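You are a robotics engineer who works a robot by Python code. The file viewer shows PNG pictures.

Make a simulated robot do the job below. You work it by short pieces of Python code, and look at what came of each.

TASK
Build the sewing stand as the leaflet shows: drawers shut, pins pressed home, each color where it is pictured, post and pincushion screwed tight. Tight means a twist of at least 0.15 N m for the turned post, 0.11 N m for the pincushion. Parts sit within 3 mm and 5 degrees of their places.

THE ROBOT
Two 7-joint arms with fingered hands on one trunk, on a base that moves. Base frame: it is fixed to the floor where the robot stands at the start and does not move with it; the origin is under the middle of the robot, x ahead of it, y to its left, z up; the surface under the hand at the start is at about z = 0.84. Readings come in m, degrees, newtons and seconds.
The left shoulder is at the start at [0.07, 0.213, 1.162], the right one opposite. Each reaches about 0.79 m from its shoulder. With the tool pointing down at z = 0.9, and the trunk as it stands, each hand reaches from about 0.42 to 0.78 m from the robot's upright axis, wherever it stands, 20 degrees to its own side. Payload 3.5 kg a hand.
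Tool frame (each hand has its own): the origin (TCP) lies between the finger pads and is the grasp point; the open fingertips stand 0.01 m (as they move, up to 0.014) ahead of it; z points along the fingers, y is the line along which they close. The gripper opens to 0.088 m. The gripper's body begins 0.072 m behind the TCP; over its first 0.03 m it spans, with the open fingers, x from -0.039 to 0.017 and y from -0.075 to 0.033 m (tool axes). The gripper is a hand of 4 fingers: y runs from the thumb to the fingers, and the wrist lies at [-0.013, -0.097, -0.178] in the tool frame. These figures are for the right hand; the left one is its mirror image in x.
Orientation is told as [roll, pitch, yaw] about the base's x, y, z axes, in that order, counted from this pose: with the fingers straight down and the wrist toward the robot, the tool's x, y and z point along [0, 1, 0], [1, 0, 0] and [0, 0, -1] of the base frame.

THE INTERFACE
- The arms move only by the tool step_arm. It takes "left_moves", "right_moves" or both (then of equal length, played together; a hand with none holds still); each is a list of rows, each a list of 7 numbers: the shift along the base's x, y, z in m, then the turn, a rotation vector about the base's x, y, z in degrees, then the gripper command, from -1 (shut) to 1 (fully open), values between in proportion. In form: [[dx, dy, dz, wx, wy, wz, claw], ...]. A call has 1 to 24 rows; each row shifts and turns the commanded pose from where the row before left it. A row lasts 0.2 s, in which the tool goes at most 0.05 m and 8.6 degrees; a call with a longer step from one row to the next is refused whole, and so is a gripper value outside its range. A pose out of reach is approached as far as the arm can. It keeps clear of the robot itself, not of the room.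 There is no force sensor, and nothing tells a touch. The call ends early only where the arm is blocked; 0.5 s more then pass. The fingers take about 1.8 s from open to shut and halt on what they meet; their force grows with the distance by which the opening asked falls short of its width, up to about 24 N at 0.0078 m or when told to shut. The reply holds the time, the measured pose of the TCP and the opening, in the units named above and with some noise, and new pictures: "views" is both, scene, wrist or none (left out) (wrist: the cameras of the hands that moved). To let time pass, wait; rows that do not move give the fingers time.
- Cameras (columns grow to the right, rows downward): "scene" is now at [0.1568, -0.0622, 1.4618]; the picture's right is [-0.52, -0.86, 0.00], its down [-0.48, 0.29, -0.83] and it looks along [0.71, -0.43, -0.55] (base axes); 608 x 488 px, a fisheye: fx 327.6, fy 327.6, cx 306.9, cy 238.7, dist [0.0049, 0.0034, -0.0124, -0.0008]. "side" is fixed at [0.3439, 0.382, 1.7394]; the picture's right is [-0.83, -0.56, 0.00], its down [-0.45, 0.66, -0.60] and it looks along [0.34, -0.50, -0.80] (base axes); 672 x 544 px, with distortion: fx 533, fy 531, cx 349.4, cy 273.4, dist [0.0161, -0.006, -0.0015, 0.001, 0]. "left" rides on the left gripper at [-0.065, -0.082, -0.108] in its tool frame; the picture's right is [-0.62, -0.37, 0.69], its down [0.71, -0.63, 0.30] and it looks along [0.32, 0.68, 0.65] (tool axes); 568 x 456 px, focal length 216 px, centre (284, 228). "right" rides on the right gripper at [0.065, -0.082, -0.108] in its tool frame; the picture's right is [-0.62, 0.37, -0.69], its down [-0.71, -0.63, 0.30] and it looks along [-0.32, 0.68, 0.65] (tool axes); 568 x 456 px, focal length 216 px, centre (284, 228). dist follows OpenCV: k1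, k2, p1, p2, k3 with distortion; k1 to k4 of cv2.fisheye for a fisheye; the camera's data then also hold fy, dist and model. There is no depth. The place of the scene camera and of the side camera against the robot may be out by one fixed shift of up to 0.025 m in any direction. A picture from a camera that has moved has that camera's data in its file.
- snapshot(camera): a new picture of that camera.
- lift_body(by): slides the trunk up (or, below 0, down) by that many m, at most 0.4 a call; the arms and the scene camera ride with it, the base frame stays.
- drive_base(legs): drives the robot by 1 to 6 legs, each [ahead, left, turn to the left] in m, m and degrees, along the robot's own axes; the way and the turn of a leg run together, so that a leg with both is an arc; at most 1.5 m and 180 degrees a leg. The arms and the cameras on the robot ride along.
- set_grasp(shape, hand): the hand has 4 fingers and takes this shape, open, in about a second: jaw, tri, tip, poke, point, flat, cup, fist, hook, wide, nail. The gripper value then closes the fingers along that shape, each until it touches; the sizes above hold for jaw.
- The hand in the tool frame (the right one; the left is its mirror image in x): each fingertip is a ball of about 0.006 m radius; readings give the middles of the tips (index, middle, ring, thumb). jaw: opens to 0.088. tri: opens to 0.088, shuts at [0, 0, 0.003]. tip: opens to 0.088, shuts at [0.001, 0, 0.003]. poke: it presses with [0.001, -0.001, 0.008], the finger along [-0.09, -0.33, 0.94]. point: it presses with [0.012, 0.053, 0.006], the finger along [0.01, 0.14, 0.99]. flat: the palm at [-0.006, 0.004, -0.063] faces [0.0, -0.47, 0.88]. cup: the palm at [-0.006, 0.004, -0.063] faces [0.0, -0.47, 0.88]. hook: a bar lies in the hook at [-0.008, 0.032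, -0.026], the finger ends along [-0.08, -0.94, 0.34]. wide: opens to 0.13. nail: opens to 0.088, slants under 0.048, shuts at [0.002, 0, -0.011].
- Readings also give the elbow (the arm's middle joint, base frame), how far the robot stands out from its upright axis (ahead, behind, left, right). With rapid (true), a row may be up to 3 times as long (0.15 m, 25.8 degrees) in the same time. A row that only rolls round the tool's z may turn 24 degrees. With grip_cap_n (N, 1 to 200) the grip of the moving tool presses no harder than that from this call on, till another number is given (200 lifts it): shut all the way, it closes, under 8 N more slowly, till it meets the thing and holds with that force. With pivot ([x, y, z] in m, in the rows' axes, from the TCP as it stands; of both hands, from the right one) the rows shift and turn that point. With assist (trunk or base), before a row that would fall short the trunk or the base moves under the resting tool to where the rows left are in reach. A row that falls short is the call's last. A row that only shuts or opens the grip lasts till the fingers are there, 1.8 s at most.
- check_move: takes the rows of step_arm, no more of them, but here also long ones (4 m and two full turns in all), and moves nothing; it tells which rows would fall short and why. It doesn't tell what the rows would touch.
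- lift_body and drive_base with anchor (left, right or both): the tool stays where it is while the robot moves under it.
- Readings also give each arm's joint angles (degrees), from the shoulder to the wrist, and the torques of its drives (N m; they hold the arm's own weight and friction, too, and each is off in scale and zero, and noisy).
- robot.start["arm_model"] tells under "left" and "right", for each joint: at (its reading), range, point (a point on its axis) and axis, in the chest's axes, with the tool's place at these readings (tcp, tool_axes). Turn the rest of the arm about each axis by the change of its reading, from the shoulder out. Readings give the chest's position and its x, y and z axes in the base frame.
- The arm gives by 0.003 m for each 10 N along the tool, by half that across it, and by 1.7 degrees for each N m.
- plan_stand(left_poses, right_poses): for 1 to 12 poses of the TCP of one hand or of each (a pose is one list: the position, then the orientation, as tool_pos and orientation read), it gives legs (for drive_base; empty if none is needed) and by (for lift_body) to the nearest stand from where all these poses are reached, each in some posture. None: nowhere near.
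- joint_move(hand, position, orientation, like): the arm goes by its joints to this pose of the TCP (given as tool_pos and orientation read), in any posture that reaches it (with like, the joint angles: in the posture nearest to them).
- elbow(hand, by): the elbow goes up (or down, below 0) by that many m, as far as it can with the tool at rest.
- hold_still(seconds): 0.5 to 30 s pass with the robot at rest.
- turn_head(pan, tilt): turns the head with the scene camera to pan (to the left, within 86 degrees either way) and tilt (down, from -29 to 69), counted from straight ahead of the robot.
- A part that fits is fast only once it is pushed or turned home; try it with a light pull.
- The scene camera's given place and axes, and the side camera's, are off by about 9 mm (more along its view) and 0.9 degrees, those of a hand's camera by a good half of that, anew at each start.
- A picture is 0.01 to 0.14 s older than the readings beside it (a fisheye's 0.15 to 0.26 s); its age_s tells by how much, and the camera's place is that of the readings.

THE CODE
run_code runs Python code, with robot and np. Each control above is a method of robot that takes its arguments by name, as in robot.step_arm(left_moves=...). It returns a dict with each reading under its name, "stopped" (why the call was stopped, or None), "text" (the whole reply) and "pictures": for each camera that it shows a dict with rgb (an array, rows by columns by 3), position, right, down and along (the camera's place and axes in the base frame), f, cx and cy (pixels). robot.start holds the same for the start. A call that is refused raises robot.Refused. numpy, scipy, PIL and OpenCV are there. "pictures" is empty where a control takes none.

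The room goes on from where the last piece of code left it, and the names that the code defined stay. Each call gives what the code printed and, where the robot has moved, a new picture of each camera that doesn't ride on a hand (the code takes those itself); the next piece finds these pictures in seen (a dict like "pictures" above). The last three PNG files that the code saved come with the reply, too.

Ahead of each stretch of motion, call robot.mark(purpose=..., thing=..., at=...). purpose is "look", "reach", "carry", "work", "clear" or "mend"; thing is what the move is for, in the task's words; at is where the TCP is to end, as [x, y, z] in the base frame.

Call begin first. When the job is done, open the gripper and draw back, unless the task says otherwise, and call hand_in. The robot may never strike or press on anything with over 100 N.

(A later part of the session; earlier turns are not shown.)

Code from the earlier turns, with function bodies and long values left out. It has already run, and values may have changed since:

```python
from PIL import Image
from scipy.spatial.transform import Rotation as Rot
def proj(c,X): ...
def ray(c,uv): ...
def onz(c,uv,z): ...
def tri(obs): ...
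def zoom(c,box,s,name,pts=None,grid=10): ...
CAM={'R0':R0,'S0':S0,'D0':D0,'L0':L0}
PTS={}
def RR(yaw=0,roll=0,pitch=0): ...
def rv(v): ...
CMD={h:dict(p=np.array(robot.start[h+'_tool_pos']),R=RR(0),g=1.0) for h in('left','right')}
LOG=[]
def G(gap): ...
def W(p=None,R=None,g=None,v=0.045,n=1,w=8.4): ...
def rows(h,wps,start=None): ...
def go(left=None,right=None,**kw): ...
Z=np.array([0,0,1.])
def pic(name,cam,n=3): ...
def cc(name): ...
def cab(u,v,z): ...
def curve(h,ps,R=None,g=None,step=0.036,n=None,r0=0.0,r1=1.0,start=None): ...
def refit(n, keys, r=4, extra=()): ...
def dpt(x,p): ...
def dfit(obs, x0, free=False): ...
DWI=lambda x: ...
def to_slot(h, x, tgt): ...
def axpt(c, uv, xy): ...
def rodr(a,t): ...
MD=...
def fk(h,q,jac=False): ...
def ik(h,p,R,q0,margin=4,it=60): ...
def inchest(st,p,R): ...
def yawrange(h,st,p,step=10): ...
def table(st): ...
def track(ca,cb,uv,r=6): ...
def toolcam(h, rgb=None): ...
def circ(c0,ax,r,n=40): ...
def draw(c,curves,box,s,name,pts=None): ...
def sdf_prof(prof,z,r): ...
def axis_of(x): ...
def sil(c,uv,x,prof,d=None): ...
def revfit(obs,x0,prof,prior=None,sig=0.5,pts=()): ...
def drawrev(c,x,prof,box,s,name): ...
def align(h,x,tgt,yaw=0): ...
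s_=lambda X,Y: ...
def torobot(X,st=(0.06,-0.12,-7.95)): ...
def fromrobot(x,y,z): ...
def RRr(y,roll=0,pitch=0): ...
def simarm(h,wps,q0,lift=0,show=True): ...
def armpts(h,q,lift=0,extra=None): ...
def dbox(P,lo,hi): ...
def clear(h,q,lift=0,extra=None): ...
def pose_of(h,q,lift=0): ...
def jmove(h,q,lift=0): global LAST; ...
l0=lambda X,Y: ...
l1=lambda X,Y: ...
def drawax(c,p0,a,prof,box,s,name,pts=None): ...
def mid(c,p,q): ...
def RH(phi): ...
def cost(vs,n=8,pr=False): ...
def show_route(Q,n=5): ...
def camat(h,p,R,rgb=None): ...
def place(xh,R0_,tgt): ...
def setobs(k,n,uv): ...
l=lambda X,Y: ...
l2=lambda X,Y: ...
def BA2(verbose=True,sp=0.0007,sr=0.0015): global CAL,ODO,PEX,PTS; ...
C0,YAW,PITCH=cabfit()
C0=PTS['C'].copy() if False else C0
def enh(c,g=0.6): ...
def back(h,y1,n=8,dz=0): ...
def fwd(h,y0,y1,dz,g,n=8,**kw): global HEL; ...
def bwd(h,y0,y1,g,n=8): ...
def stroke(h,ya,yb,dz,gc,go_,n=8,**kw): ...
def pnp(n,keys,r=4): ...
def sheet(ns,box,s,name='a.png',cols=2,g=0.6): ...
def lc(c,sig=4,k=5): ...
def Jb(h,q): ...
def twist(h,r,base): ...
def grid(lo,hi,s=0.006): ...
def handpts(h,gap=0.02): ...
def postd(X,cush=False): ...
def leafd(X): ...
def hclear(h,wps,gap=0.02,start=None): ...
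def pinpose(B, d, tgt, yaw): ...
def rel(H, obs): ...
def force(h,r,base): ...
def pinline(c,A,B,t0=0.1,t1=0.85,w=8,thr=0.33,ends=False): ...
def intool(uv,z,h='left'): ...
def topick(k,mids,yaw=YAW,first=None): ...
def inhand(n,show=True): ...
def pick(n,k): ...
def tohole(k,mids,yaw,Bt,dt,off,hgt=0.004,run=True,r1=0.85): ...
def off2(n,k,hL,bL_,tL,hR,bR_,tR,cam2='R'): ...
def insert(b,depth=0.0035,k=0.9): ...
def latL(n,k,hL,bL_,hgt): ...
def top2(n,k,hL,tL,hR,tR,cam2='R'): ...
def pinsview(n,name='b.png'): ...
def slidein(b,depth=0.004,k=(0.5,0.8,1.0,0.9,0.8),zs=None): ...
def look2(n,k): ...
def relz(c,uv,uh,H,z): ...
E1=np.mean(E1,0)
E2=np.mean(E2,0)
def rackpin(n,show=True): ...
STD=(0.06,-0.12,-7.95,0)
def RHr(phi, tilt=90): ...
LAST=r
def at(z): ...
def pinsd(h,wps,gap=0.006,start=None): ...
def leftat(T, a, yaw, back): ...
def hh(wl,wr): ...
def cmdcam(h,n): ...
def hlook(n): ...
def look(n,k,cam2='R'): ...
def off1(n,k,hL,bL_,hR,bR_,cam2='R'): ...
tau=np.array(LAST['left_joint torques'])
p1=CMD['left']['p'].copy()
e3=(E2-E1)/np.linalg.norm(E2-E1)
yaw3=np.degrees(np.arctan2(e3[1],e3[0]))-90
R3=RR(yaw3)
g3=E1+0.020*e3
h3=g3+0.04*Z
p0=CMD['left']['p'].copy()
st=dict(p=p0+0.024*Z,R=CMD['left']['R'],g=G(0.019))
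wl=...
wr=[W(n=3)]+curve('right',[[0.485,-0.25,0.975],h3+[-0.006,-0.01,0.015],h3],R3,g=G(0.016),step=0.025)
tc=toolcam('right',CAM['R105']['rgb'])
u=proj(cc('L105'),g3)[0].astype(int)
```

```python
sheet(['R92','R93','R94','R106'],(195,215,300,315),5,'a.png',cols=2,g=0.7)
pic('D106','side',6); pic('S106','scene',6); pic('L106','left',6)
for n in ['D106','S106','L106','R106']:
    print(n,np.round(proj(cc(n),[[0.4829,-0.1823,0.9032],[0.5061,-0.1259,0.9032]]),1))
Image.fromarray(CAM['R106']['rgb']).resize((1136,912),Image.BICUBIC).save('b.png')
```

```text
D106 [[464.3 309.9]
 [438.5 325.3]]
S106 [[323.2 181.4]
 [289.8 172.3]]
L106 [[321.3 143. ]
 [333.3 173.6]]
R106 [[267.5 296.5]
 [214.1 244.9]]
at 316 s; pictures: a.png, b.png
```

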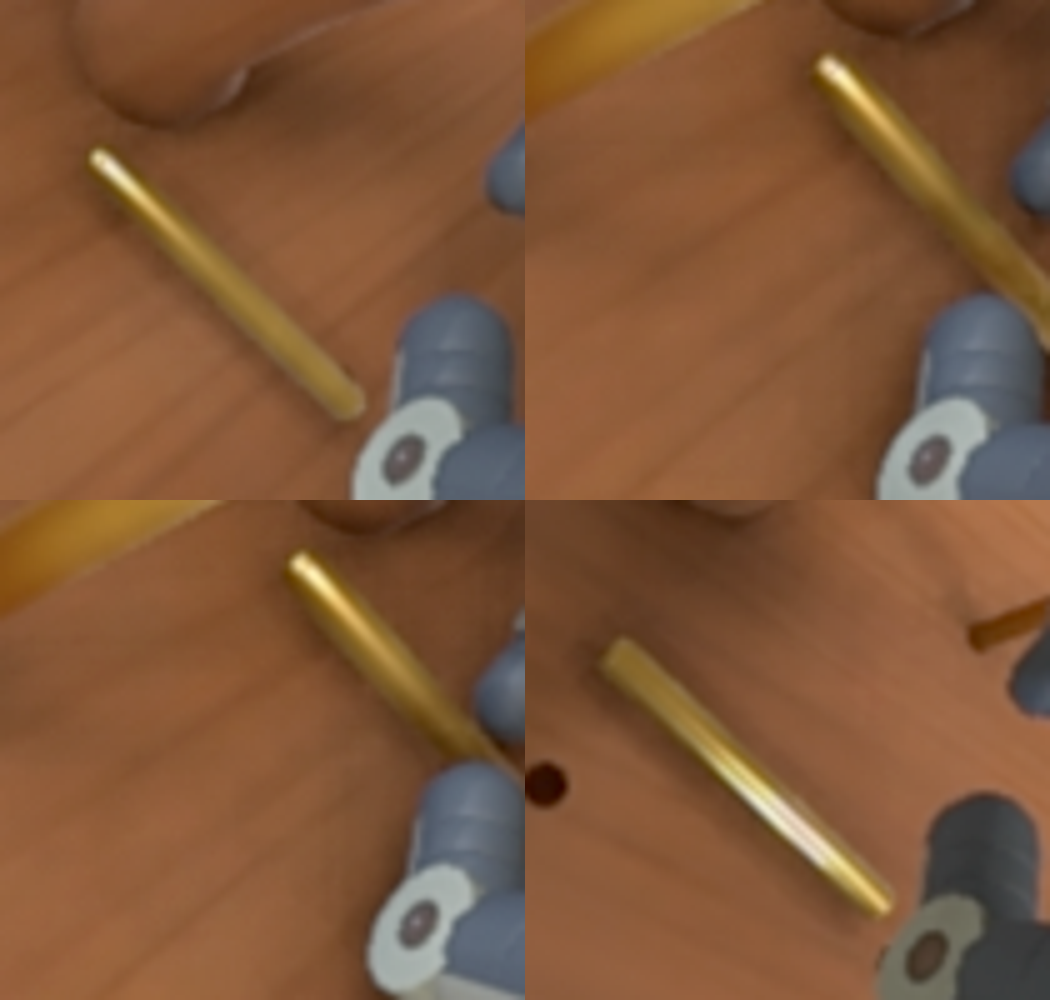

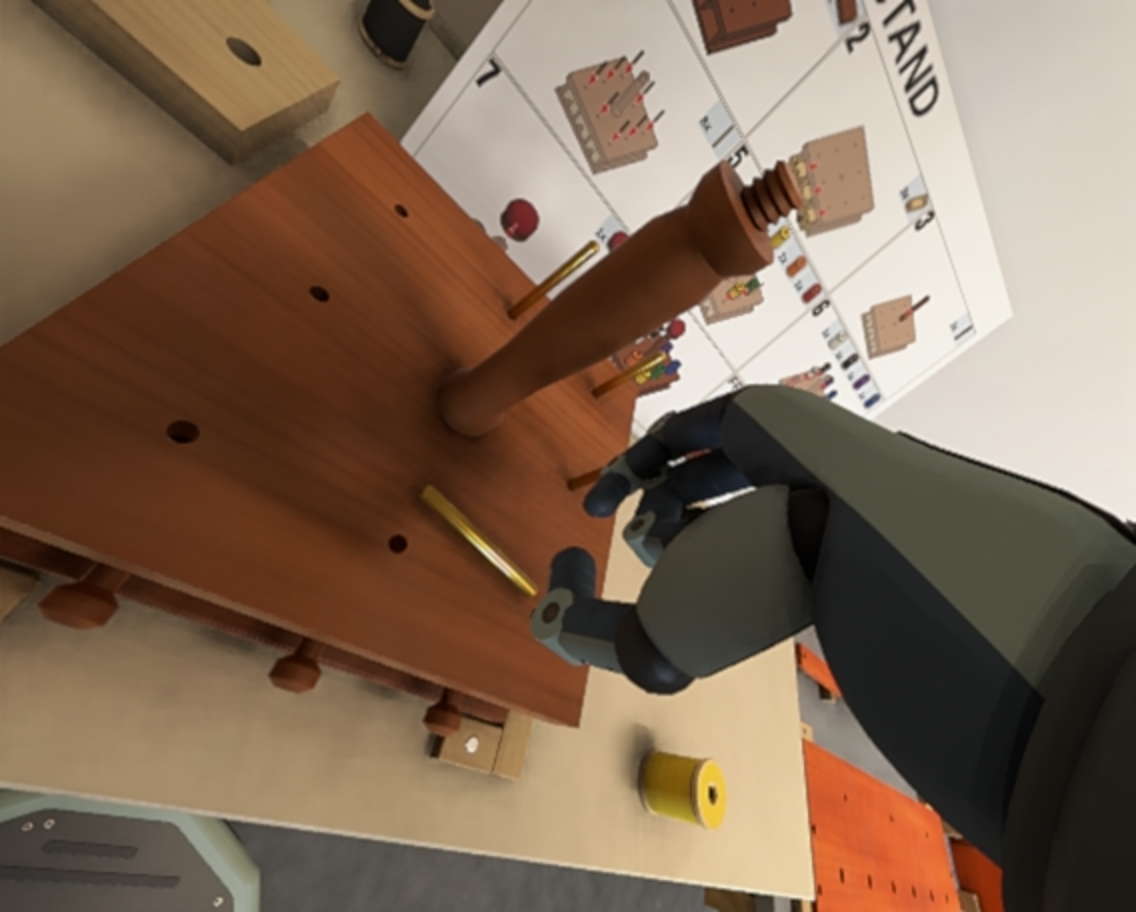

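```python
print(MD['right']['rng'],LAST['right_joint angles'])
def RHd(phi,tilt=75):  # right hand, index side down, fingers towards azimuth phi
    R=RR(phi+90); return rv(R[:,1]*tilt)@R if (rv(R[:,1]*tilt)@R)[2,0]<0 else rv(-R[:,1]*tilt)@R
pF=PTS['FR']+0.046*Z
q0=LAST['right_joint angles']
rng=np.random.default_rng(0)
for tilt in (60,75,90):
  for phi in (-90,-60,-30,0,30,60,90):
    R=RHd(phi,tilt); assert abs(np.degrees(np.arctan2(R[1,2],R[0,2]))-phi)<1
    # continuation from the present pose
    q=np.array(q0,float); ok=True
    for f in np.linspace(0,1,15)[1:]:
        yaw=-22.4+(phi+90+22.4)*f; Rf=RHd(yaw-90,max(tilt*f,1e-3))
        q,ok=ik('right',*inchest(STD,pF+(1-f)*0.05*Z,Rf),q,it=40)
    print(tilt,phi,ok,np.round(q))
E1=np.array([0.4829,-0.1823,0.9032]); E2=np.array([0.5061,-0.1259,0.9032]); e3=(E2-E1)/np.linalg.norm(E2-E1)
for s in (0.02,0.03,0.04):
    g=E1+s*e3; g[2]=0.894
    hclear('left',[W(g,RR(yaw3)),W(g+0.05*Z)],0.016); pinsd('left',[W(g,RR(yaw3))],0.016)
```

```text
[[ -66.  170.]
 [ -23.  147.]
 [-147.  147.]
 [   2.  144.]
 [ -84.   84.]
 [-115.  115.]
 [-172.  172.]] [125.1, -10.7, 62.2, 111.2, 72.0, 6.3, 42.4]
60 -90 False [129. -19.  56. 110.  80.   2.  -4.]
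60 -60 False [127. -19.  57. 121.  80.  25. -11.]
60 -30 False [124. -19.  50. 134.  80.  56. -14.]
60 0 True [ 103.   37.   41.  139.  -25.   45. -168.]
60 30 True [ 117.   35.   25.  126.  -28.   -2. -168.]
60 60 True [ 114.   28.   25.  104.  -33.  -41. -168.]
60 90 True [ 103.   19.   36.   78.  -36.  -78. -168.]
75 -90 False [130. -19.  54. 111.  80.   3. -12.]
75 -60 False [128. -19.  55. 121.  80.  29. -19.]
75 -30 False [122. -19.  46. 131.  80.  62. -23.]
75 0 True [111. -12.  32. 137.  79. 105. -33.]
75 30 False [ 115.    4.   -7.  118.  -80.    5. -168.]
75 60 True [ 108.   16.    6.   97.  -72.  -33. -166.]
75 90 True [  88.   24.   46.   69.  -51.  -85. -161.]
90 -90 False [131. -19.  53. 106.  80.   1. -28.]
90 -60 False [127. -19.  51. 120.  80.  35. -29.]
90 -30 False [117. -19.  41. 125.  80.  72. -33.]
90 0 False [111. -19.  24. 133.  48. 111. -61.]
90 30 False [114. -19.  31. 138.  80. 111. -39.]
90 60 False [  94.   22.   15.   86.  -80.  -39. -168.]
90 90 True [  66.   23.   75.   57.  -63. -101. -149.]
post [0 0] leaflet min 171
pins [11]
post [0 0] leaflet min 169
pins [11]
post [0 0] leaflet min 167
pins [16]
at 316 s; pictures: none, as the robot has not moved
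```

```python
cR=cmdcam('right','R106')
zoom(enh(CAM['R106'],.7),(80,130,290,310),5,'a.png',proj(cR,[PTS['FM'],PTS['FL'],PTS['ML']]),grid=10)
print(np.round(proj(cR,[PTS['FM'],PTS['FL'],PTS['ML']]),1))
for uv in [(212.0,244.8),(266.3,296.0)]: print(np.round(onz(cR,uv,0.9032),4))
def RHl(phi,tilt=75):  # left hand, index side up, fingers towards azimuth phi
    R=RR(phi+90); return rv(R[:,1]*tilt)@R if (rv(R[:,1]*tilt)@R)[2,0]<0 else rv(-R[:,1]*tilt)@R
q0=LAST['left_joint angles']; print(q0,MD['left']['rng'].tolist())
for k in ('FR','FM','FL'):
  for phi in (-120,-105,-90,-75,-60):
    q=np.array(q0,float)
    for f in np.linspace(0,1,12):
        yaw=-22.4+(phi+90+22.4)*f; Rf=RHl(yaw-90,max(77*f,1e-3))
        q,ok=ik('left',*inchest(STD,PTS[k]+0.044*Z,Rf),q,it=60)
    print(k,phi,ok,np.round(q),end=' '); hclear('left',[W(PTS[k]+0.044*Z,Rf)],0.006)
```

```text
[[199.8 269.9]
 [ 93.7 215. ]
 [160.3 146.8]]
[ 0.5047 -0.126   0.9032]
[ 0.4817 -0.1829  0.9032]
[132.9, 41.9, 35.3, 97.6, 22.1, -44.4, -103.3] [[-66.0, 170.0], [-23.0, 147.0], [-147.0, 147.0], [2.0, 144.0], [-84.0, 84.0], [-115.0, 115.0], [-172.0, 172.0]]
FR -120 True [ 85.  46.  54. 111. -23. -10. -27.] post [0] leaflet min 157
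FR -105 True [ 81.  48.  52. 121. -31.  10. -33.] post [0] leaflet min 169
FR -90 True [ 73.  45.  53. 128. -47.  30. -46.] post [16] leaflet min 182
FR -75 True [ 62.  33.  54. 130. -80.  44. -75.] post [28] leaflet min 198
FR -60 True [ 73.  21.  72. 131.  61. 108.  63.] post [38] leaflet min 211
FM -120 True [ 88.  56.  50. 110. -23. -21. -28.] post [4] leaflet min 158
FM -105 True [ 86.  59.  47. 121. -29.  -1. -32.] post [16] leaflet min 169
FM -90 True [ 79.  58.  47. 130. -42.  19. -42.] post [27] leaflet min 182
FM -75 True [ 63.  50.  53. 135. -67.  35. -64.] post [32] leaflet min 198
FM -60 True [  25.   38.   90.  137.  -79.   37. -102.] post [32] leaflet min 211
FL -120 True [ 92.  64.  44. 107. -23. -32. -27.] post [59] leaflet min 158
FL -105 True [ 93.  68.  39. 118. -28. -13. -31.] post [59] leaflet min 182
FL -90 True [ 89.  69.  37. 128. -39.   6. -37.] post [60] leaflet min 196
FL -75 True [ 76.  64.  40. 135. -59.  24. -52.] post [63] leaflet min 206
FL -60 True [ 43.  55.  69. 140. -80.  34. -82.] post [67] leaflet min 211
at 316 s; pictures: a.png
```

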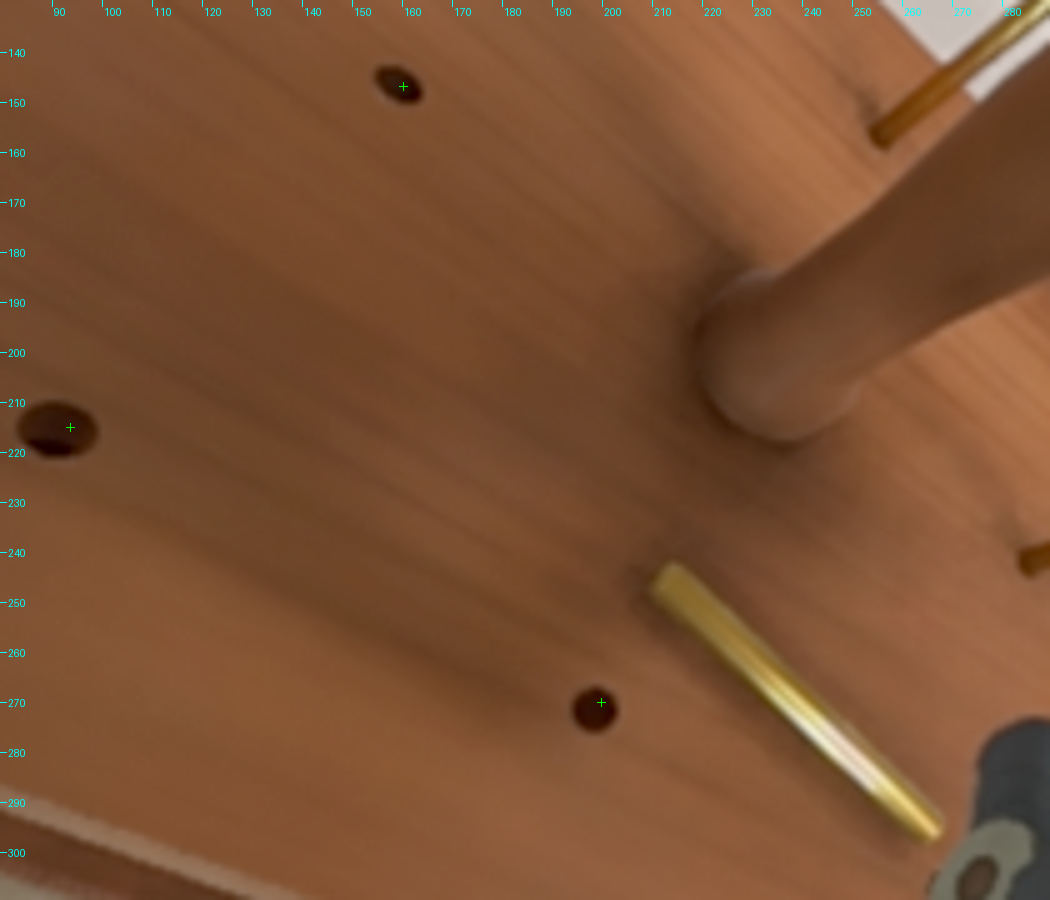

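```python
gL=E1+0.015*e3; RL3=RR(yaw3)
hL=np.array([gL[0],gL[1],0.922])
OBS=np.array([0.515,-0.29,0.945])
st=dict(CMD['left']); st['g']=1.0
wl=curve('left',[np.array([0.50,-0.035,0.995]),np.array([0.455,-0.10,0.975]),np.array([0.465,-0.165,0.95]),hL],RL3,g=G(0.016),step=0.04,r1=0.7)
wr=curve('right',[np.array([0.488,-0.19,0.962]),np.array([0.495,-0.25,0.962]),OBS],RR(45),step=0.04)
print(len(wl),len(wr)); hclear('left',wl,0.016); pinsd('left',wl,0.016); hclear('right',wr,0.016); pinsd('right',wr,0.016); hh(wl,wr)
```

```text
12 8
post [66 60 56 52 48 45 39 28 20 18 11  3] leaflet min 185
pins [116 119 122 125 124 110  93  72  55  43  27  11]
post [21 28 40 55 70 82 91 98] leaflet min 151
pins [20 22 22 24 32 41 45 47]
hands [ 89  96 101 109 113 111 104  88  66  55  48  42]
at 316 s; pictures: none, as the robot has not moved
```

```python
RL3=RR(yaw3); t=rv(RL3[:,1]*4)@RL3
RL3=t if t[:,2]@e3>0 else rv(-RL3[:,1]*4)@RL3
gL=E1+0.015*e3+0.002*RL3[:,0]
hL=np.array([gL[0],gL[1],0.916])
robot.mark(purpose='mend',thing='fallen pin',at=[float(gL[0]),float(gL[1]),0.894])
r=robot.set_grasp(shape='nail',hand='left'); LAST=r; CMD['left']['g']=1.0
wl=curve('left',[np.array([0.50,-0.035,0.995]),np.array([0.455,-0.10,0.975]),np.array([0.465,-0.165,0.95]),hL],RL3,g=G(0.016),step=0.04,r1=0.7)
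hclear('left',wl,0.016); pinsd('left',wl,0.016)
go(left=wl,right=wr,grip_cap_n=6)
pic('L107','left',4); pic('R107','right',4)
print(LAST['left_fingertips'])
Image.fromarray(CAM['L107']['rgb']).resize((1136,912),Image.BICUBIC).save('a.png')
Image.fromarray(CAM['R107']['rgb']).resize((1136,912),Image.BICUBIC).save('b.png')
```

```text
post [65 60 55 51 48 44 37 25 21 19 11  4] leaflet min 183
pins [116 119 122 125 122 108  90  68  52  40  24  11]
left t 320.6 pos [ 0.49   -0.1671  0.9186] rpy [4.1, 0.2, -22.5] err mm [ 0.6 -0.5  2.6] deg [ 0.2  0.1 -0.1] gap 0.0164 q [130.3, -1.9, 47.9, 123.5, 45.9, 21.0, 11.6] tau [10.43, 3.34, 4.33, -0.58, 0.22, 0.34, 0.0]
right t 320.6 pos [ 0.5146 -0.2902  0.9451] rpy [-0.3, -0.2, 45.3] err mm [-0.4 -0.2  0.1] deg [-0.1 -0.4  0.3] gap 0.0169 q [123.1, 40.9, 48.0, 117.1, 27.2, -0.3, -68.5] tau [11.19, -2.73, 5.67, -1.32, -0.97, 0.09, 0.07]
[[-0.0029, 0.0139, -0.0101], [0.0081, -0.003, -0.0393], [0.0211, -0.0063, -0.0468], [-0.0022, -0.0147, -0.0117]]
at 321 s; pictures: scene, side, a.png, b.png
```

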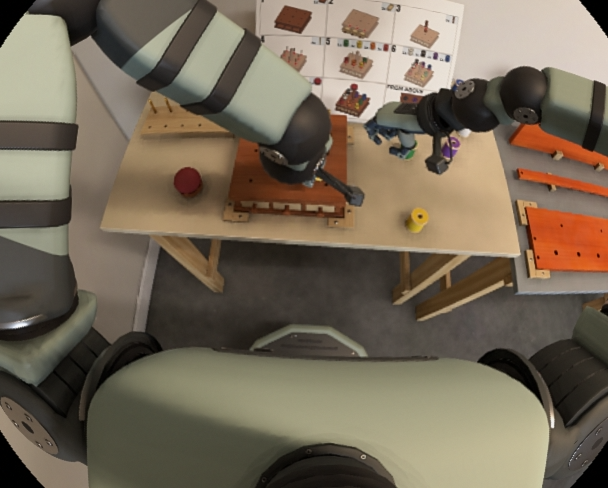

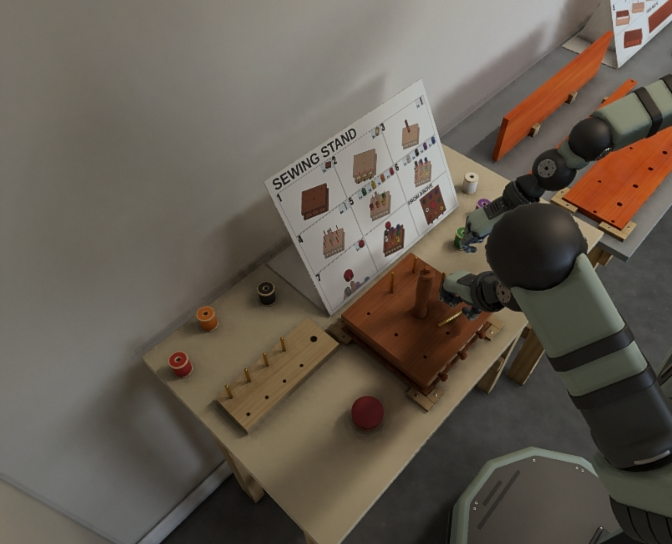

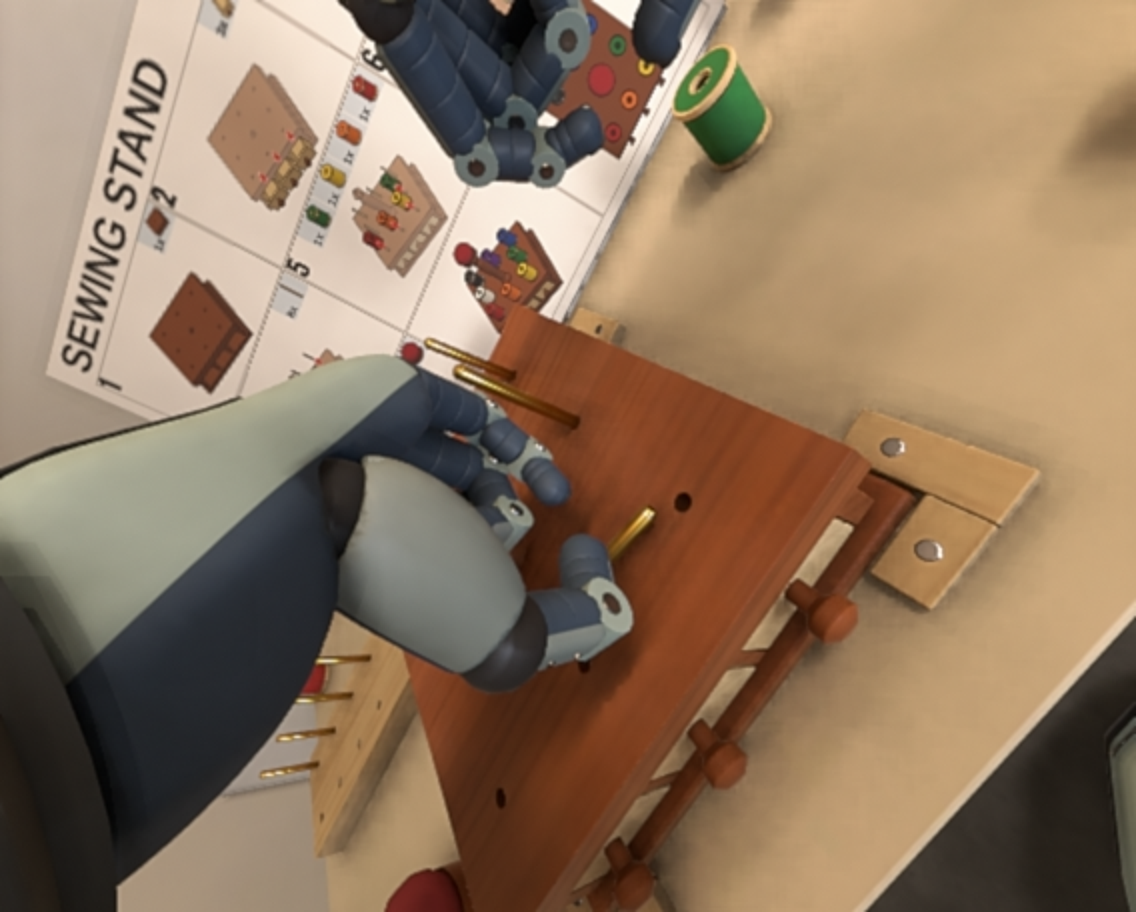

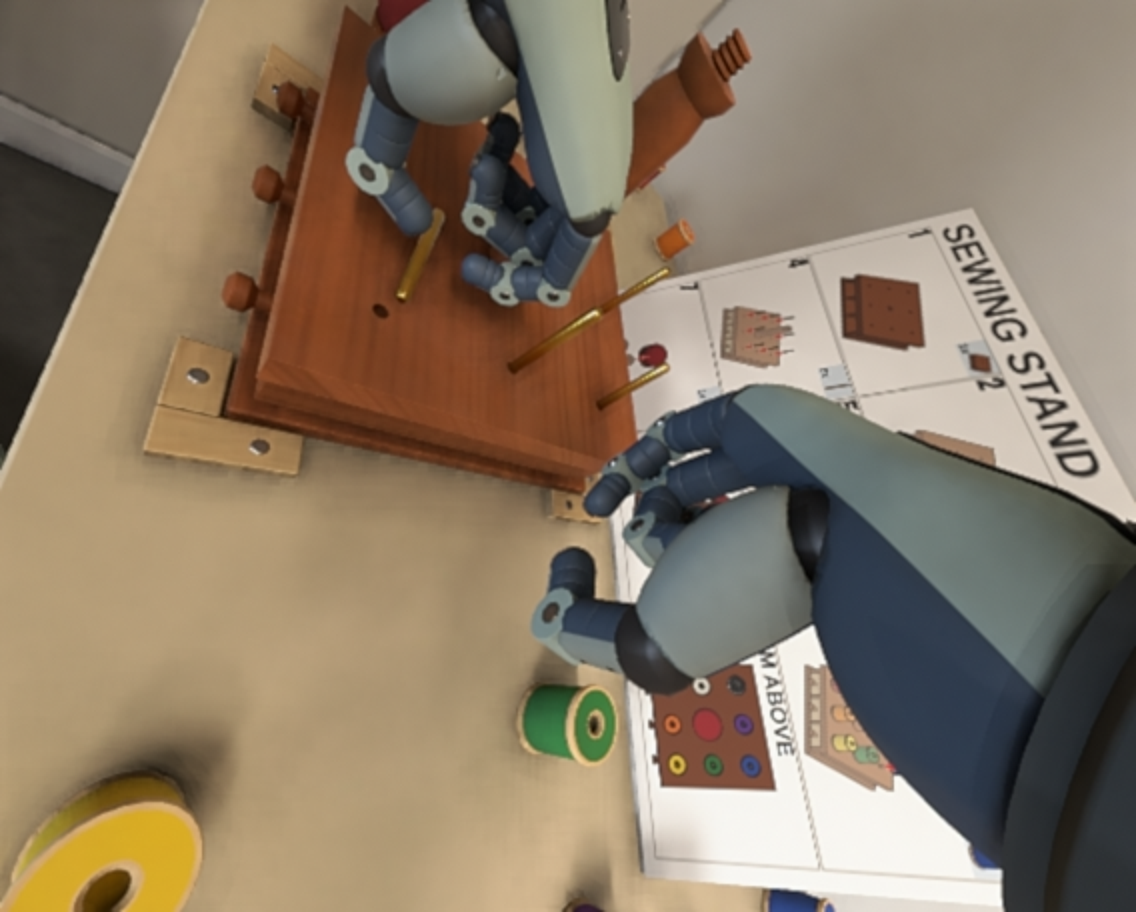

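```python
cL=cmdcam('left','L107'); cR=cmdcam('right','R107'); pL,RL=CMD['left']['p'],CMD['left']['R']; ft=np.array(LAST['left_fingertips'])
zoom(enh(cL,.8),(262,225,352,300),9,'a.png',proj(cL,[pL+RL@ft[0],pL+RL@ft[3],E1,E1+0.02*e3,PTS['FR']]),grid=5)
zoom(enh(cR,.8),(175,90,265,165),9,'b.png',proj(cR,[pL+RL@ft[0],pL+RL@ft[3],E1,E2,PTS['FR']]),grid=5)
for uv in [(326.2,256.2),(308,276.5)]:
    X=onz(cL,uv,0.9032); print(np.round(X,4),np.round(RL.T@(X-pL)*1000,1))
```

```text
[ 0.4781 -0.1805  0.9032] [-18.   -5.1  11.6]
[ 0.4849 -0.1626  0.9032] [ 1.1 -5.6 12.9]
at 321 s; pictures: a.png, b.png
```

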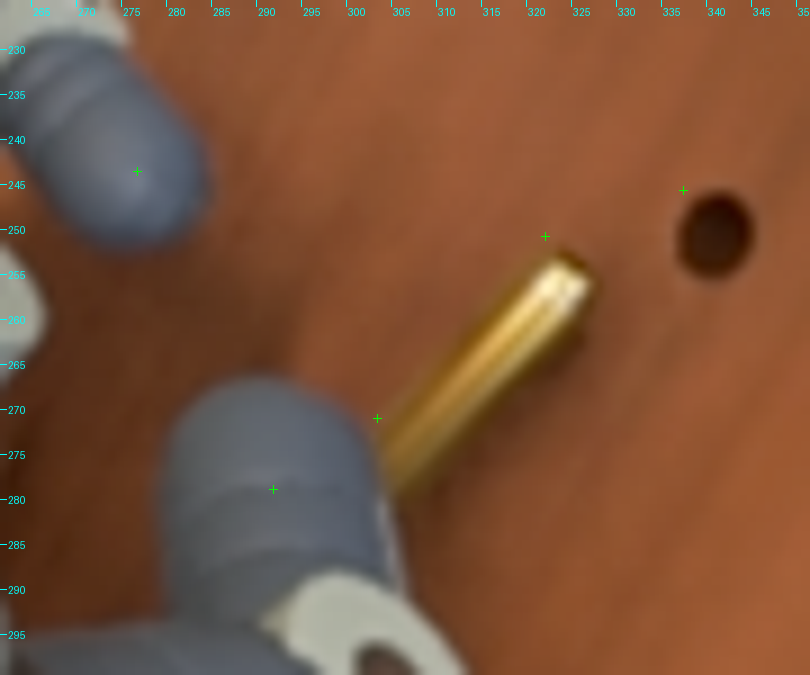

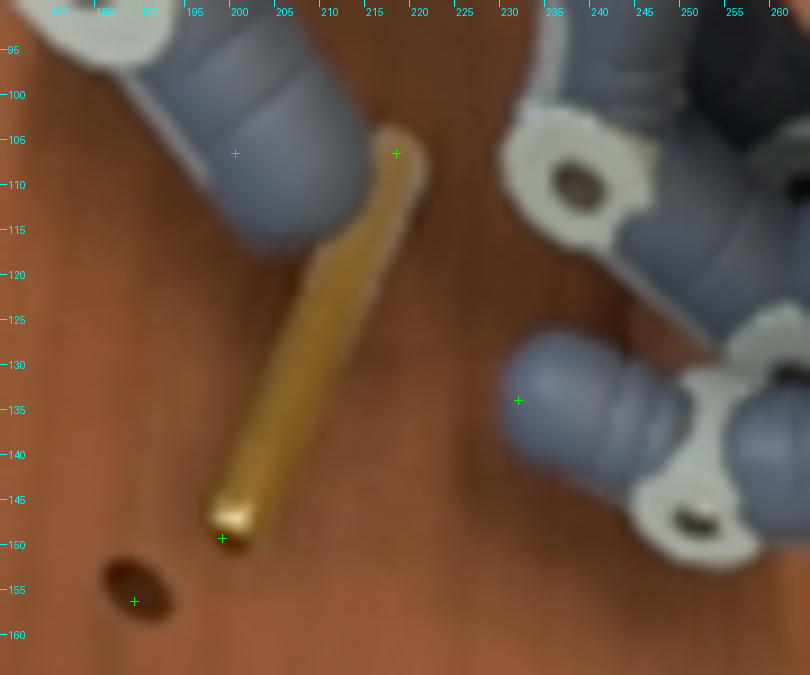

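```python
from scipy.optimize import least_squares
def handoff(h,nL,obsOwn,cO,obsOther,href):
    # offset of hand h from its commanded pose: own camera sees fixed points, the other camera sees points of the hand
    p,R=CMD[h]['p'],CMD[h]['R']; sh=np.array(href[1])-proj(cO,href[0])[0]
    def f(d):
        c=camat(h,p+d,R); e=[proj(c,X)[0]-np.array(uv) for X,uv in obsOwn]+[proj(cO,p+d+R@np.array(t))[0]+sh-np.array(uv) for t,uv in obsOther]
        return np.concatenate(e)
    s=least_squares(f,np.zeros(3),x_scale=1e-3); print('offset mm',np.round(s.x*1000,1),'tool',np.round(R.T@s.x*1000,1),'res',np.round(s.fun,1)); return s.x
dL=handoff('left','L107',[(PTS['FR'],(341.0,250.6))],cR,[(ft[0],(237.0,133.5)),(ft[3],(206.0,108.5))],(PTS['FR'],(189.8,155.0)))
```

```text
offset mm [ 3.1 -2.   2. ] tool [-0.5  3.6 -2. ] res [-0.4 -0.3  0.3  1.2  0.4 -1. ]
at 321 s; pictures: none, as the robot has not moved
```

```python
pd=np.array([gL[0],gL[1],0.8925])-0.0036*RL3[:,1]+0.0012*RL3[:,0]*0; pd[2]=0.8925
go(left=[W(pd+0.012*Z),W(pd+0.004*Z),W(pd)],grip_cap_n=6)
pic('L108','left',4); pic('R108','right',4); ft=np.array(LAST['left_fingertips']); print(ft[[0,3]])
cL=cmdcam('left','L108'); cR=cmdcam('right','R108'); pL,RL=CMD['left']['p'],CMD['left']['R']
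zoom(enh(cL,.8),(252,205,342,290),9,'a.png',proj(cL,[pL+RL@ft[0],pL+RL@ft[3],E1,E1+0.02*e3,PTS['FR']]),grid=5)
zoom(enh(cR,.8),(165,95,255,170),9,'b.png',proj(cR,[pL+RL@ft[0],pL+RL@ft[3],E1,E2,PTS['FR']]),grid=5)
```

```text
left t 321.5 pos [ 0.4877 -0.1671  0.8952] rpy [4.0, 0.1, -22.3] err mm [ 1.7 -1.9  2.7] deg [0.  0.1 0.1] gap 0.0169 q [126.9, -4.0, 46.0, 123.3, 45.7, 25.1, 13.2] tau [9.29, 2.34, 3.76, 0.33, 0.03, -0.04, -0.05]
[[-0.0016  0.0144 -0.0104]
 [-0.0022 -0.0147 -0.0117]]
at 321 s; pictures: scene, side, a.png, b.png
```

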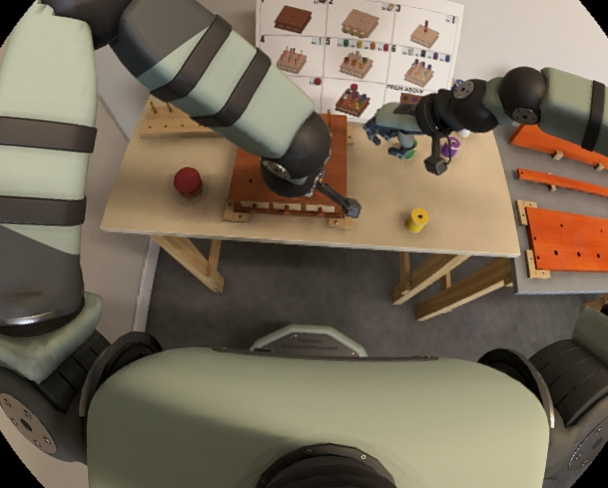

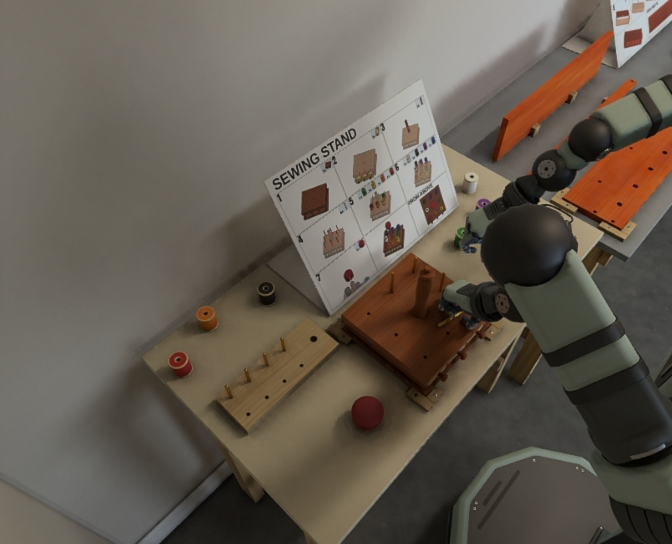

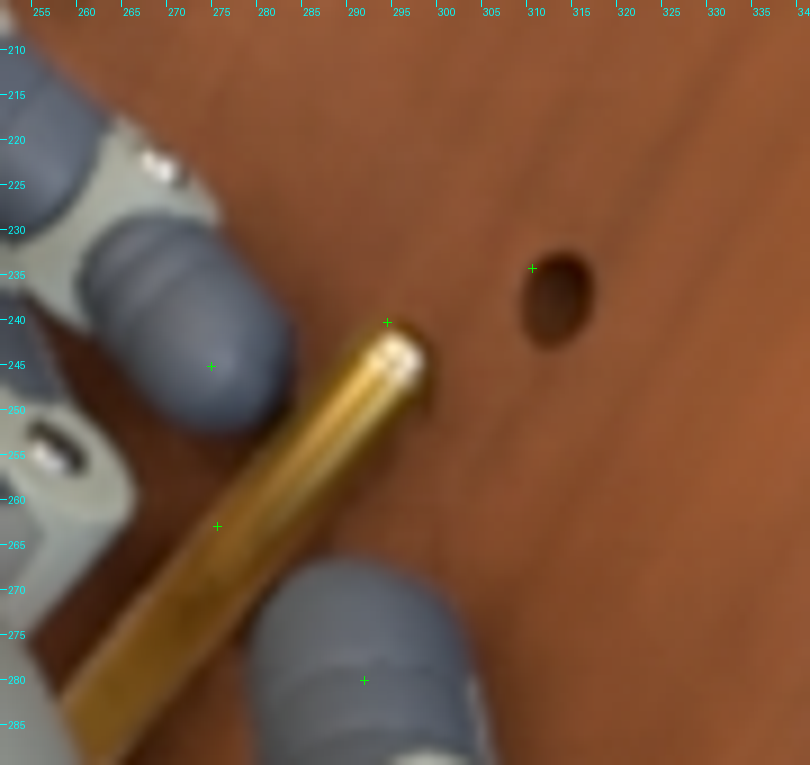

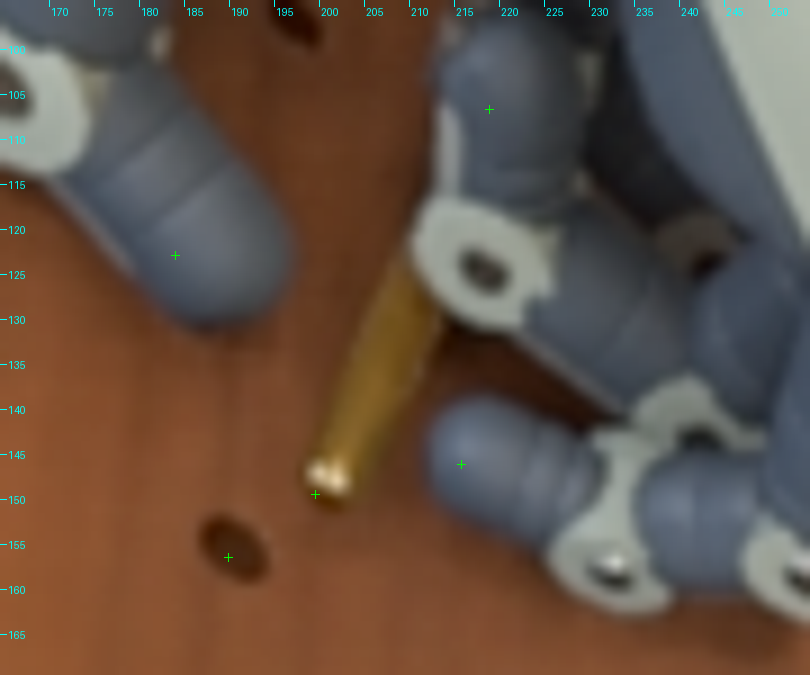

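```python
try: print(force('left',LOG[-1][0],LOG[-2][0]))
except Exception as e: print(e)
go(left=[W(g=-1),W(pd+0.008*Z),W(pd+0.016*Z),W(pd+0.024*Z)],grip_cap_n=6)
pic('L109','left',4); pic('R109','right',4); ft=np.array(LAST['left_fingertips']); print(ft[[0,3]])
cL=cmdcam('left','L109'); cR=cmdcam('right','R109'); pL,RL=CMD['left']['p'],CMD['left']['R']
zoom(enh(cL,.8),(242,215,342,300),8,'a.png',proj(cL,[pL+RL@ft[0],pL+RL@ft[3],E1,PTS['FR']]),grid=5)
zoom(enh(cR,.8),(175,80,275,170),8,'b.png',proj(cR,[pL+RL@ft[0],pL+RL@ft[3],E1,E2,PTS['FR']]),grid=5)
```

```text
unsupported operand type(s) for -: 'float' and 'dict'
left t 323.9 pos [ 0.4854 -0.1668  0.9175] rpy [4.0, 0.2, -22.6] err mm [-0.6 -1.6  1. ] deg [ 0.1  0.2 -0.2] gap 0.0022 q [130.7, -2.5, 48.0, 124.6, 46.1, 21.5, 13.1] tau [10.41, 3.8, 4.03, -0.79, 0.18, 0.38, -0.09]
[[-0.0031  0.0056 -0.0117]
 [-0.0012 -0.0081 -0.0124]]
at 324 s; pictures: scene, side, a.png, b.png
```

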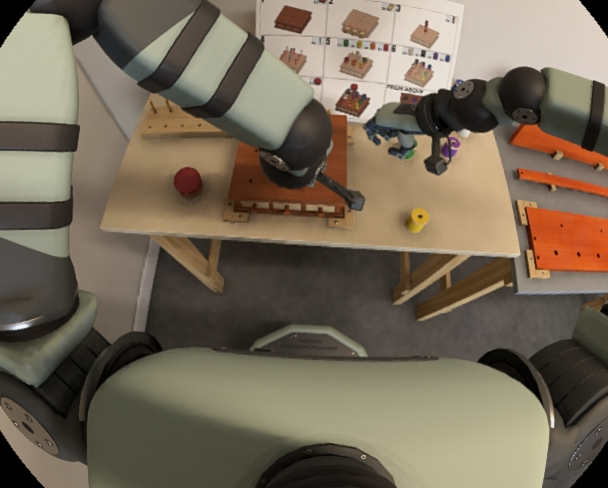

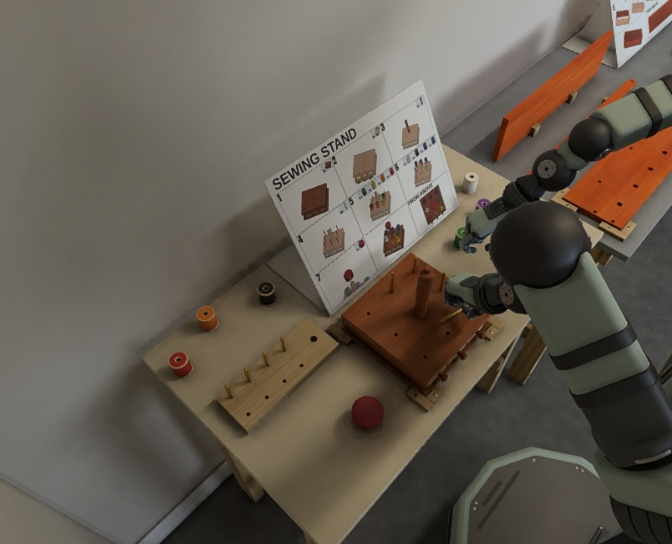

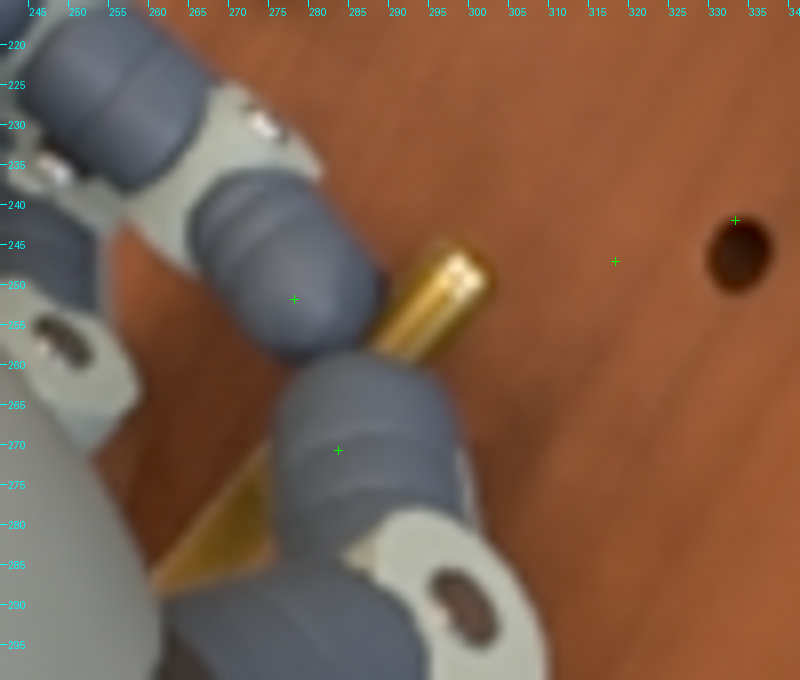

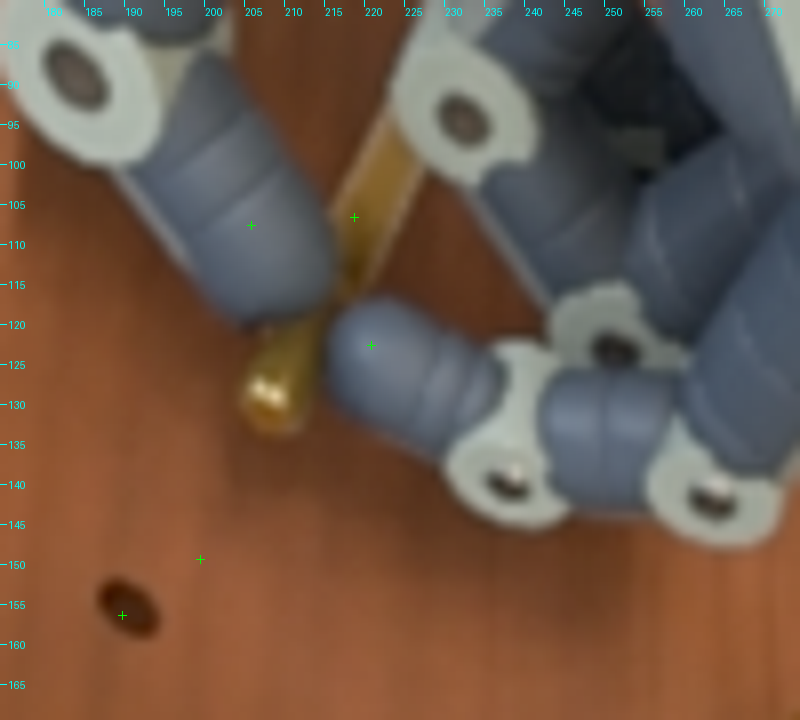

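```python
dL=handoff('left','L109',[(PTS['FR'],(334.0,246.2))],cR,[(ft[0],(222.8,123.5)),(ft[3],(208.2,111.5))],(PTS['FR'],(190.6,155.4)))
def shifted(c,X,uv):
    o=dict(c); s=np.array(uv)-proj(c,X)[0]; o['cx']=c['cx']+s[0]; o['cy']=c['cy']+s[1]; return o
cRs=shifted(cR,PTS['FR'],(190.6,155.4)); cLs=camat('left',pL+dL,RL)
T,e=tri([(cLs,(299.3,248.5)),(cRs,(208.3,130.8))]); print('top tool',np.round(RL.T@(T-pL-dL)*1000,1),e,T)
def planeN(c,a,b): n=np.cross(ray(c,a),ray(c,b)); return n/np.linalg.norm(n)
nL=planeN(cLs,(299.3,248.5),(270.3,281.3)); nR=planeN(cRs,(208.3,130.8),(224.7,99.5))
d=np.cross(nL,nR); print('angle between planes',np.degrees(np.arcsin(np.linalg.norm(d)))); d/=np.linalg.norm(d); d*=np.sign(d@e3); print('dir base',d,'tool',RL.T@d)
pic('D109','side',6); cD=cc('D109'); zoom(enh(cD,.7),(425,290,485,340),14,'a.png',proj(cD,[T,T+0.06*d,E2,PTS['FM']]),grid=5)
```

```text
offset mm [ 1.  -2.8  0.3] tool [-2.2  2.  -0.5] res [-0.6 -0.3  0.5  1.4  0.3 -1.4]
top tool [-14.3  -1.7  -8. ] [array([-0.3, -0. ]), array([-0.2,  0.1])] [ 0.4798 -0.1811  0.9238]
angle between planes 32.57691459225945
dir base [ 0.4166  0.9086 -0.0284] tool [0.9944 0.0388 0.098 ]
at 324 s; pictures: a.png
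```

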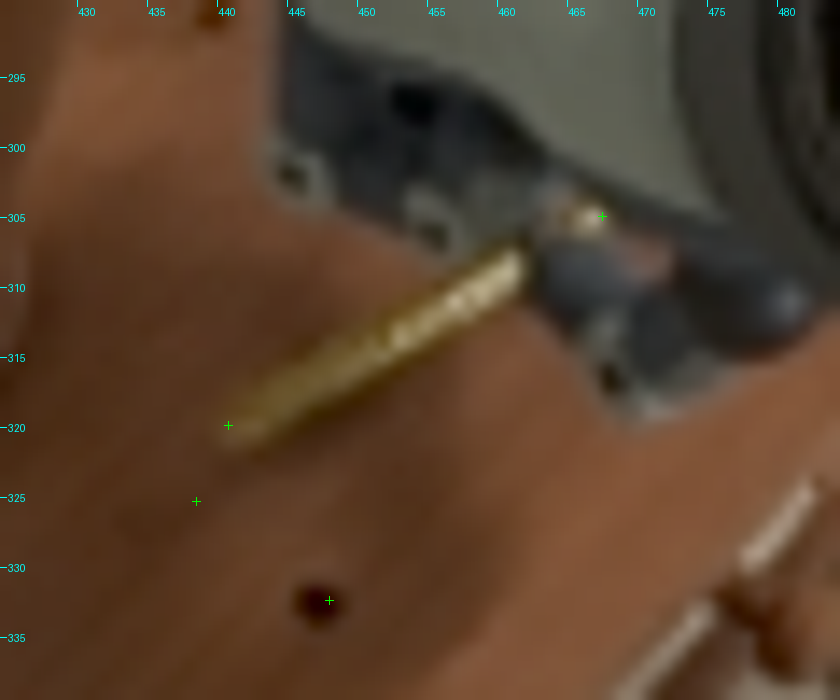

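```python
Tt=np.array([-.0143,-.0017,-.008]); dt=np.array([0.9944,0.0388,0.098]); dt/=np.linalg.norm(dt); Ft=Tt+0.060*dt
def upright(R,d):
    a=R@d; k=np.cross(a,-Z); s=np.linalg.norm(k); return Rot.from_rotvec(k/s*np.arcsin(s)).as_matrix()@R
RF=upright(RHl(-89,84),dt); pF=PTS['FR']+0.005*Z-RF@Ft
def cabd(X):
    q=(X-np.array([C0[0],C0[1],0]))@Rot.from_euler('z',YAW,degrees=True).as_matrix()
    d=np.c_[np.maximum(np.abs(q[:,0])-0.103,0),np.maximum(np.abs(q[:,1])-0.103,0),np.maximum(q[:,2]-0.9002,0)]
    return np.minimum(np.linalg.norm(d,axis=1),X[:,2]-0.8393)
def cclear(h,wps,gap=0.006):
    P=handpts(h,gap); print('cab',[int(round(cabd(P@w['R'].T+w['p']).min()*1000)) for w in wps])
p0=CMD['left']['p']; R0=CMD['left']['R']; wl=[]; N=14
Rend=RHl(-89,84); Cfix=Rot.from_matrix(RF@Rend.T).as_rotvec()
for i in range(1,N+1):
    f=i/N; fy=np.sin(min(1,f/0.55)*np.pi/2); ftl=np.clip((f-0.05)/0.87,0,1)
    yaw=yaw3+(1-yaw3)*fy; tl=-4+88*ftl
    R=RR(yaw); R=rv(R[:,1]*(-tl))@R if (rv(R[:,1]*(-10))@R)[2,0]<0 else rv(R[:,1]*tl)@R
    R=Rot.from_rotvec(Cfix*f).as_matrix()@R
    s=f*f*(3-2*f); p=p0+(pF-p0)*s+np.array([-0.014,0,0])*np.sin(np.pi*min(1,f*1.0))**0.8+Z*0.022*np.sin(np.pi*f**0.8)
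    wl.append(W(p,R,w=8.6))
print(len(rows('left',wl)),np.round(pF,4),np.abs(wl[-1]['R']-RF).max())
hclear('left',wl,0.006); pinsd('left',wl); cclear('left',wl); hh(wl,[W()])
print('foot z',[round((w['p']+w['R']@Ft)[2]-0.9002,3) for w in wl])
print(robot.check_move(left_moves=rows('left',wl))['text'])
```

```text
14 [ 0.4771 -0.196   0.95  ] 1.3877787807814457e-17
post [ 4  4 10 15 19 22 24 25 25 24 23 22 19 15] leaflet min 180
pins [18 22 28 35 41 44 45 46 46 45 43 41 38 34]
cab [16, 20, 22, 24, 26, 27, 27, 28, 27, 27, 26, 23, 16, 13]
hands [45 49 53 60 68 76 74 72 68 65 63 61 59 59]
foot z [np.float64(0.028), np.float64(0.029), np.float64(0.03), np.float64(0.03), np.float64(0.029), np.float64(0.028), np.float64(0.026), np.float64(0.024), np.float64(0.021), np.float64(0.018), np.float64(0.015), np.float64(0.012), np.float64(0.008), np.float64(0.005)]
every row is in reach
left fingertips at the last pose, as now bent (base frame): [[0.483, -0.186, 0.954], [0.474, -0.147, 0.948], [0.471, -0.141, 0.935], [0.468, -0.185, 0.954]]
at 324 s; pictures: scene, side
```

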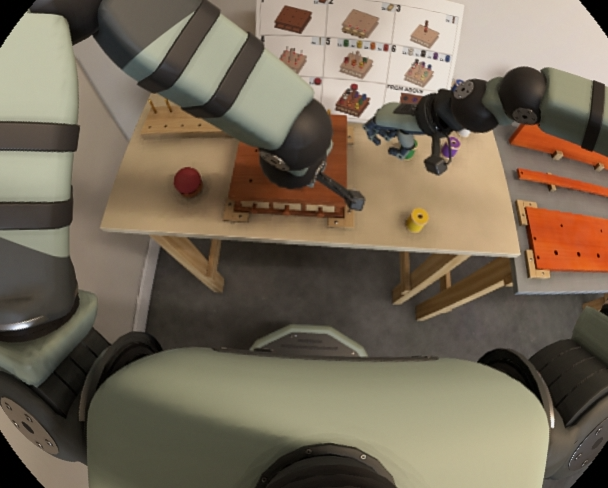

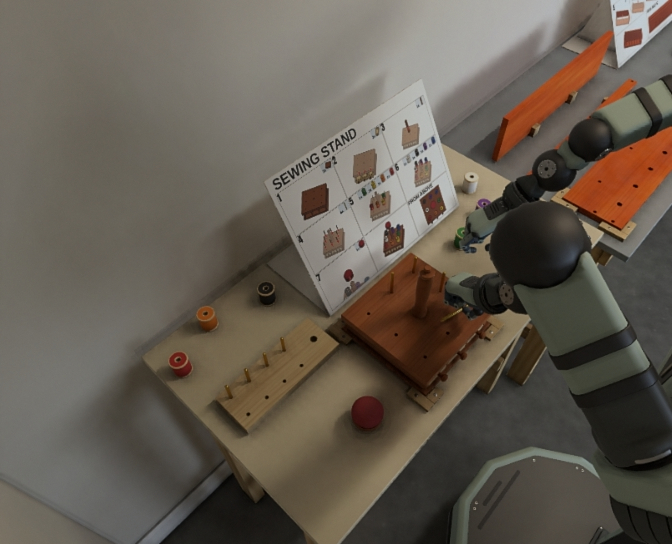

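```python
robot.mark(purpose='carry',thing='pin',at=[float(v) for v in pF-0.009*Z])
go(left=wl,grip_cap_n=6)
pic('L110','left',4); pic('R110','right',4); pic('S110','scene',8); ft=np.array(LAST['left_fingertips']); print(ft[[0,3]])
Image.fromarray(CAM['L110']['rgb']).resize((1136,912),Image.BICUBIC).save('a.png')
cR=cmdcam('right','R110'); pL,RL=CMD['left']['p'],CMD['left']['R']
zoom(enh(cR,.8),(170,90,270,175),9,'b.png',proj(cR,[pL+RL@ft[0],pL+RL@ft[3],pL+RL@Tt,pL+RL@Ft,PTS['FR']]),grid=5)
cS=cc('S110'); u=proj(cS,PTS['FR'])[0].astype(int); print(u)
zoom(enh(cS,.7),(u[0]-25,u[1]-30,u[0]+25,u[1]+14),16,'c.png',proj(cS,[pL+RL@Tt,pL+RL@Ft,PTS['FR']]),grid=5)
```

```text
left t 327.2 pos [ 0.478  -0.1966  0.9508] rpy [-84.4, 2.4, 1.1] err mm [ 0.9 -0.6  0.8] deg [-0.   0.2  0.1] gap 0.0017 q [72.2, 42.0, 49.9, 126.5, -55.3, 27.2, -43.7] tau [9.58, 1.89, 5.91, 4.36, -0.98, -0.47, -0.09]
[[-0.0028  0.0042 -0.0113]
 [-0.0012 -0.0081 -0.0124]]
[327 184]
at 327 s; pictures: scene, side, a.png, b.png, c.png
```

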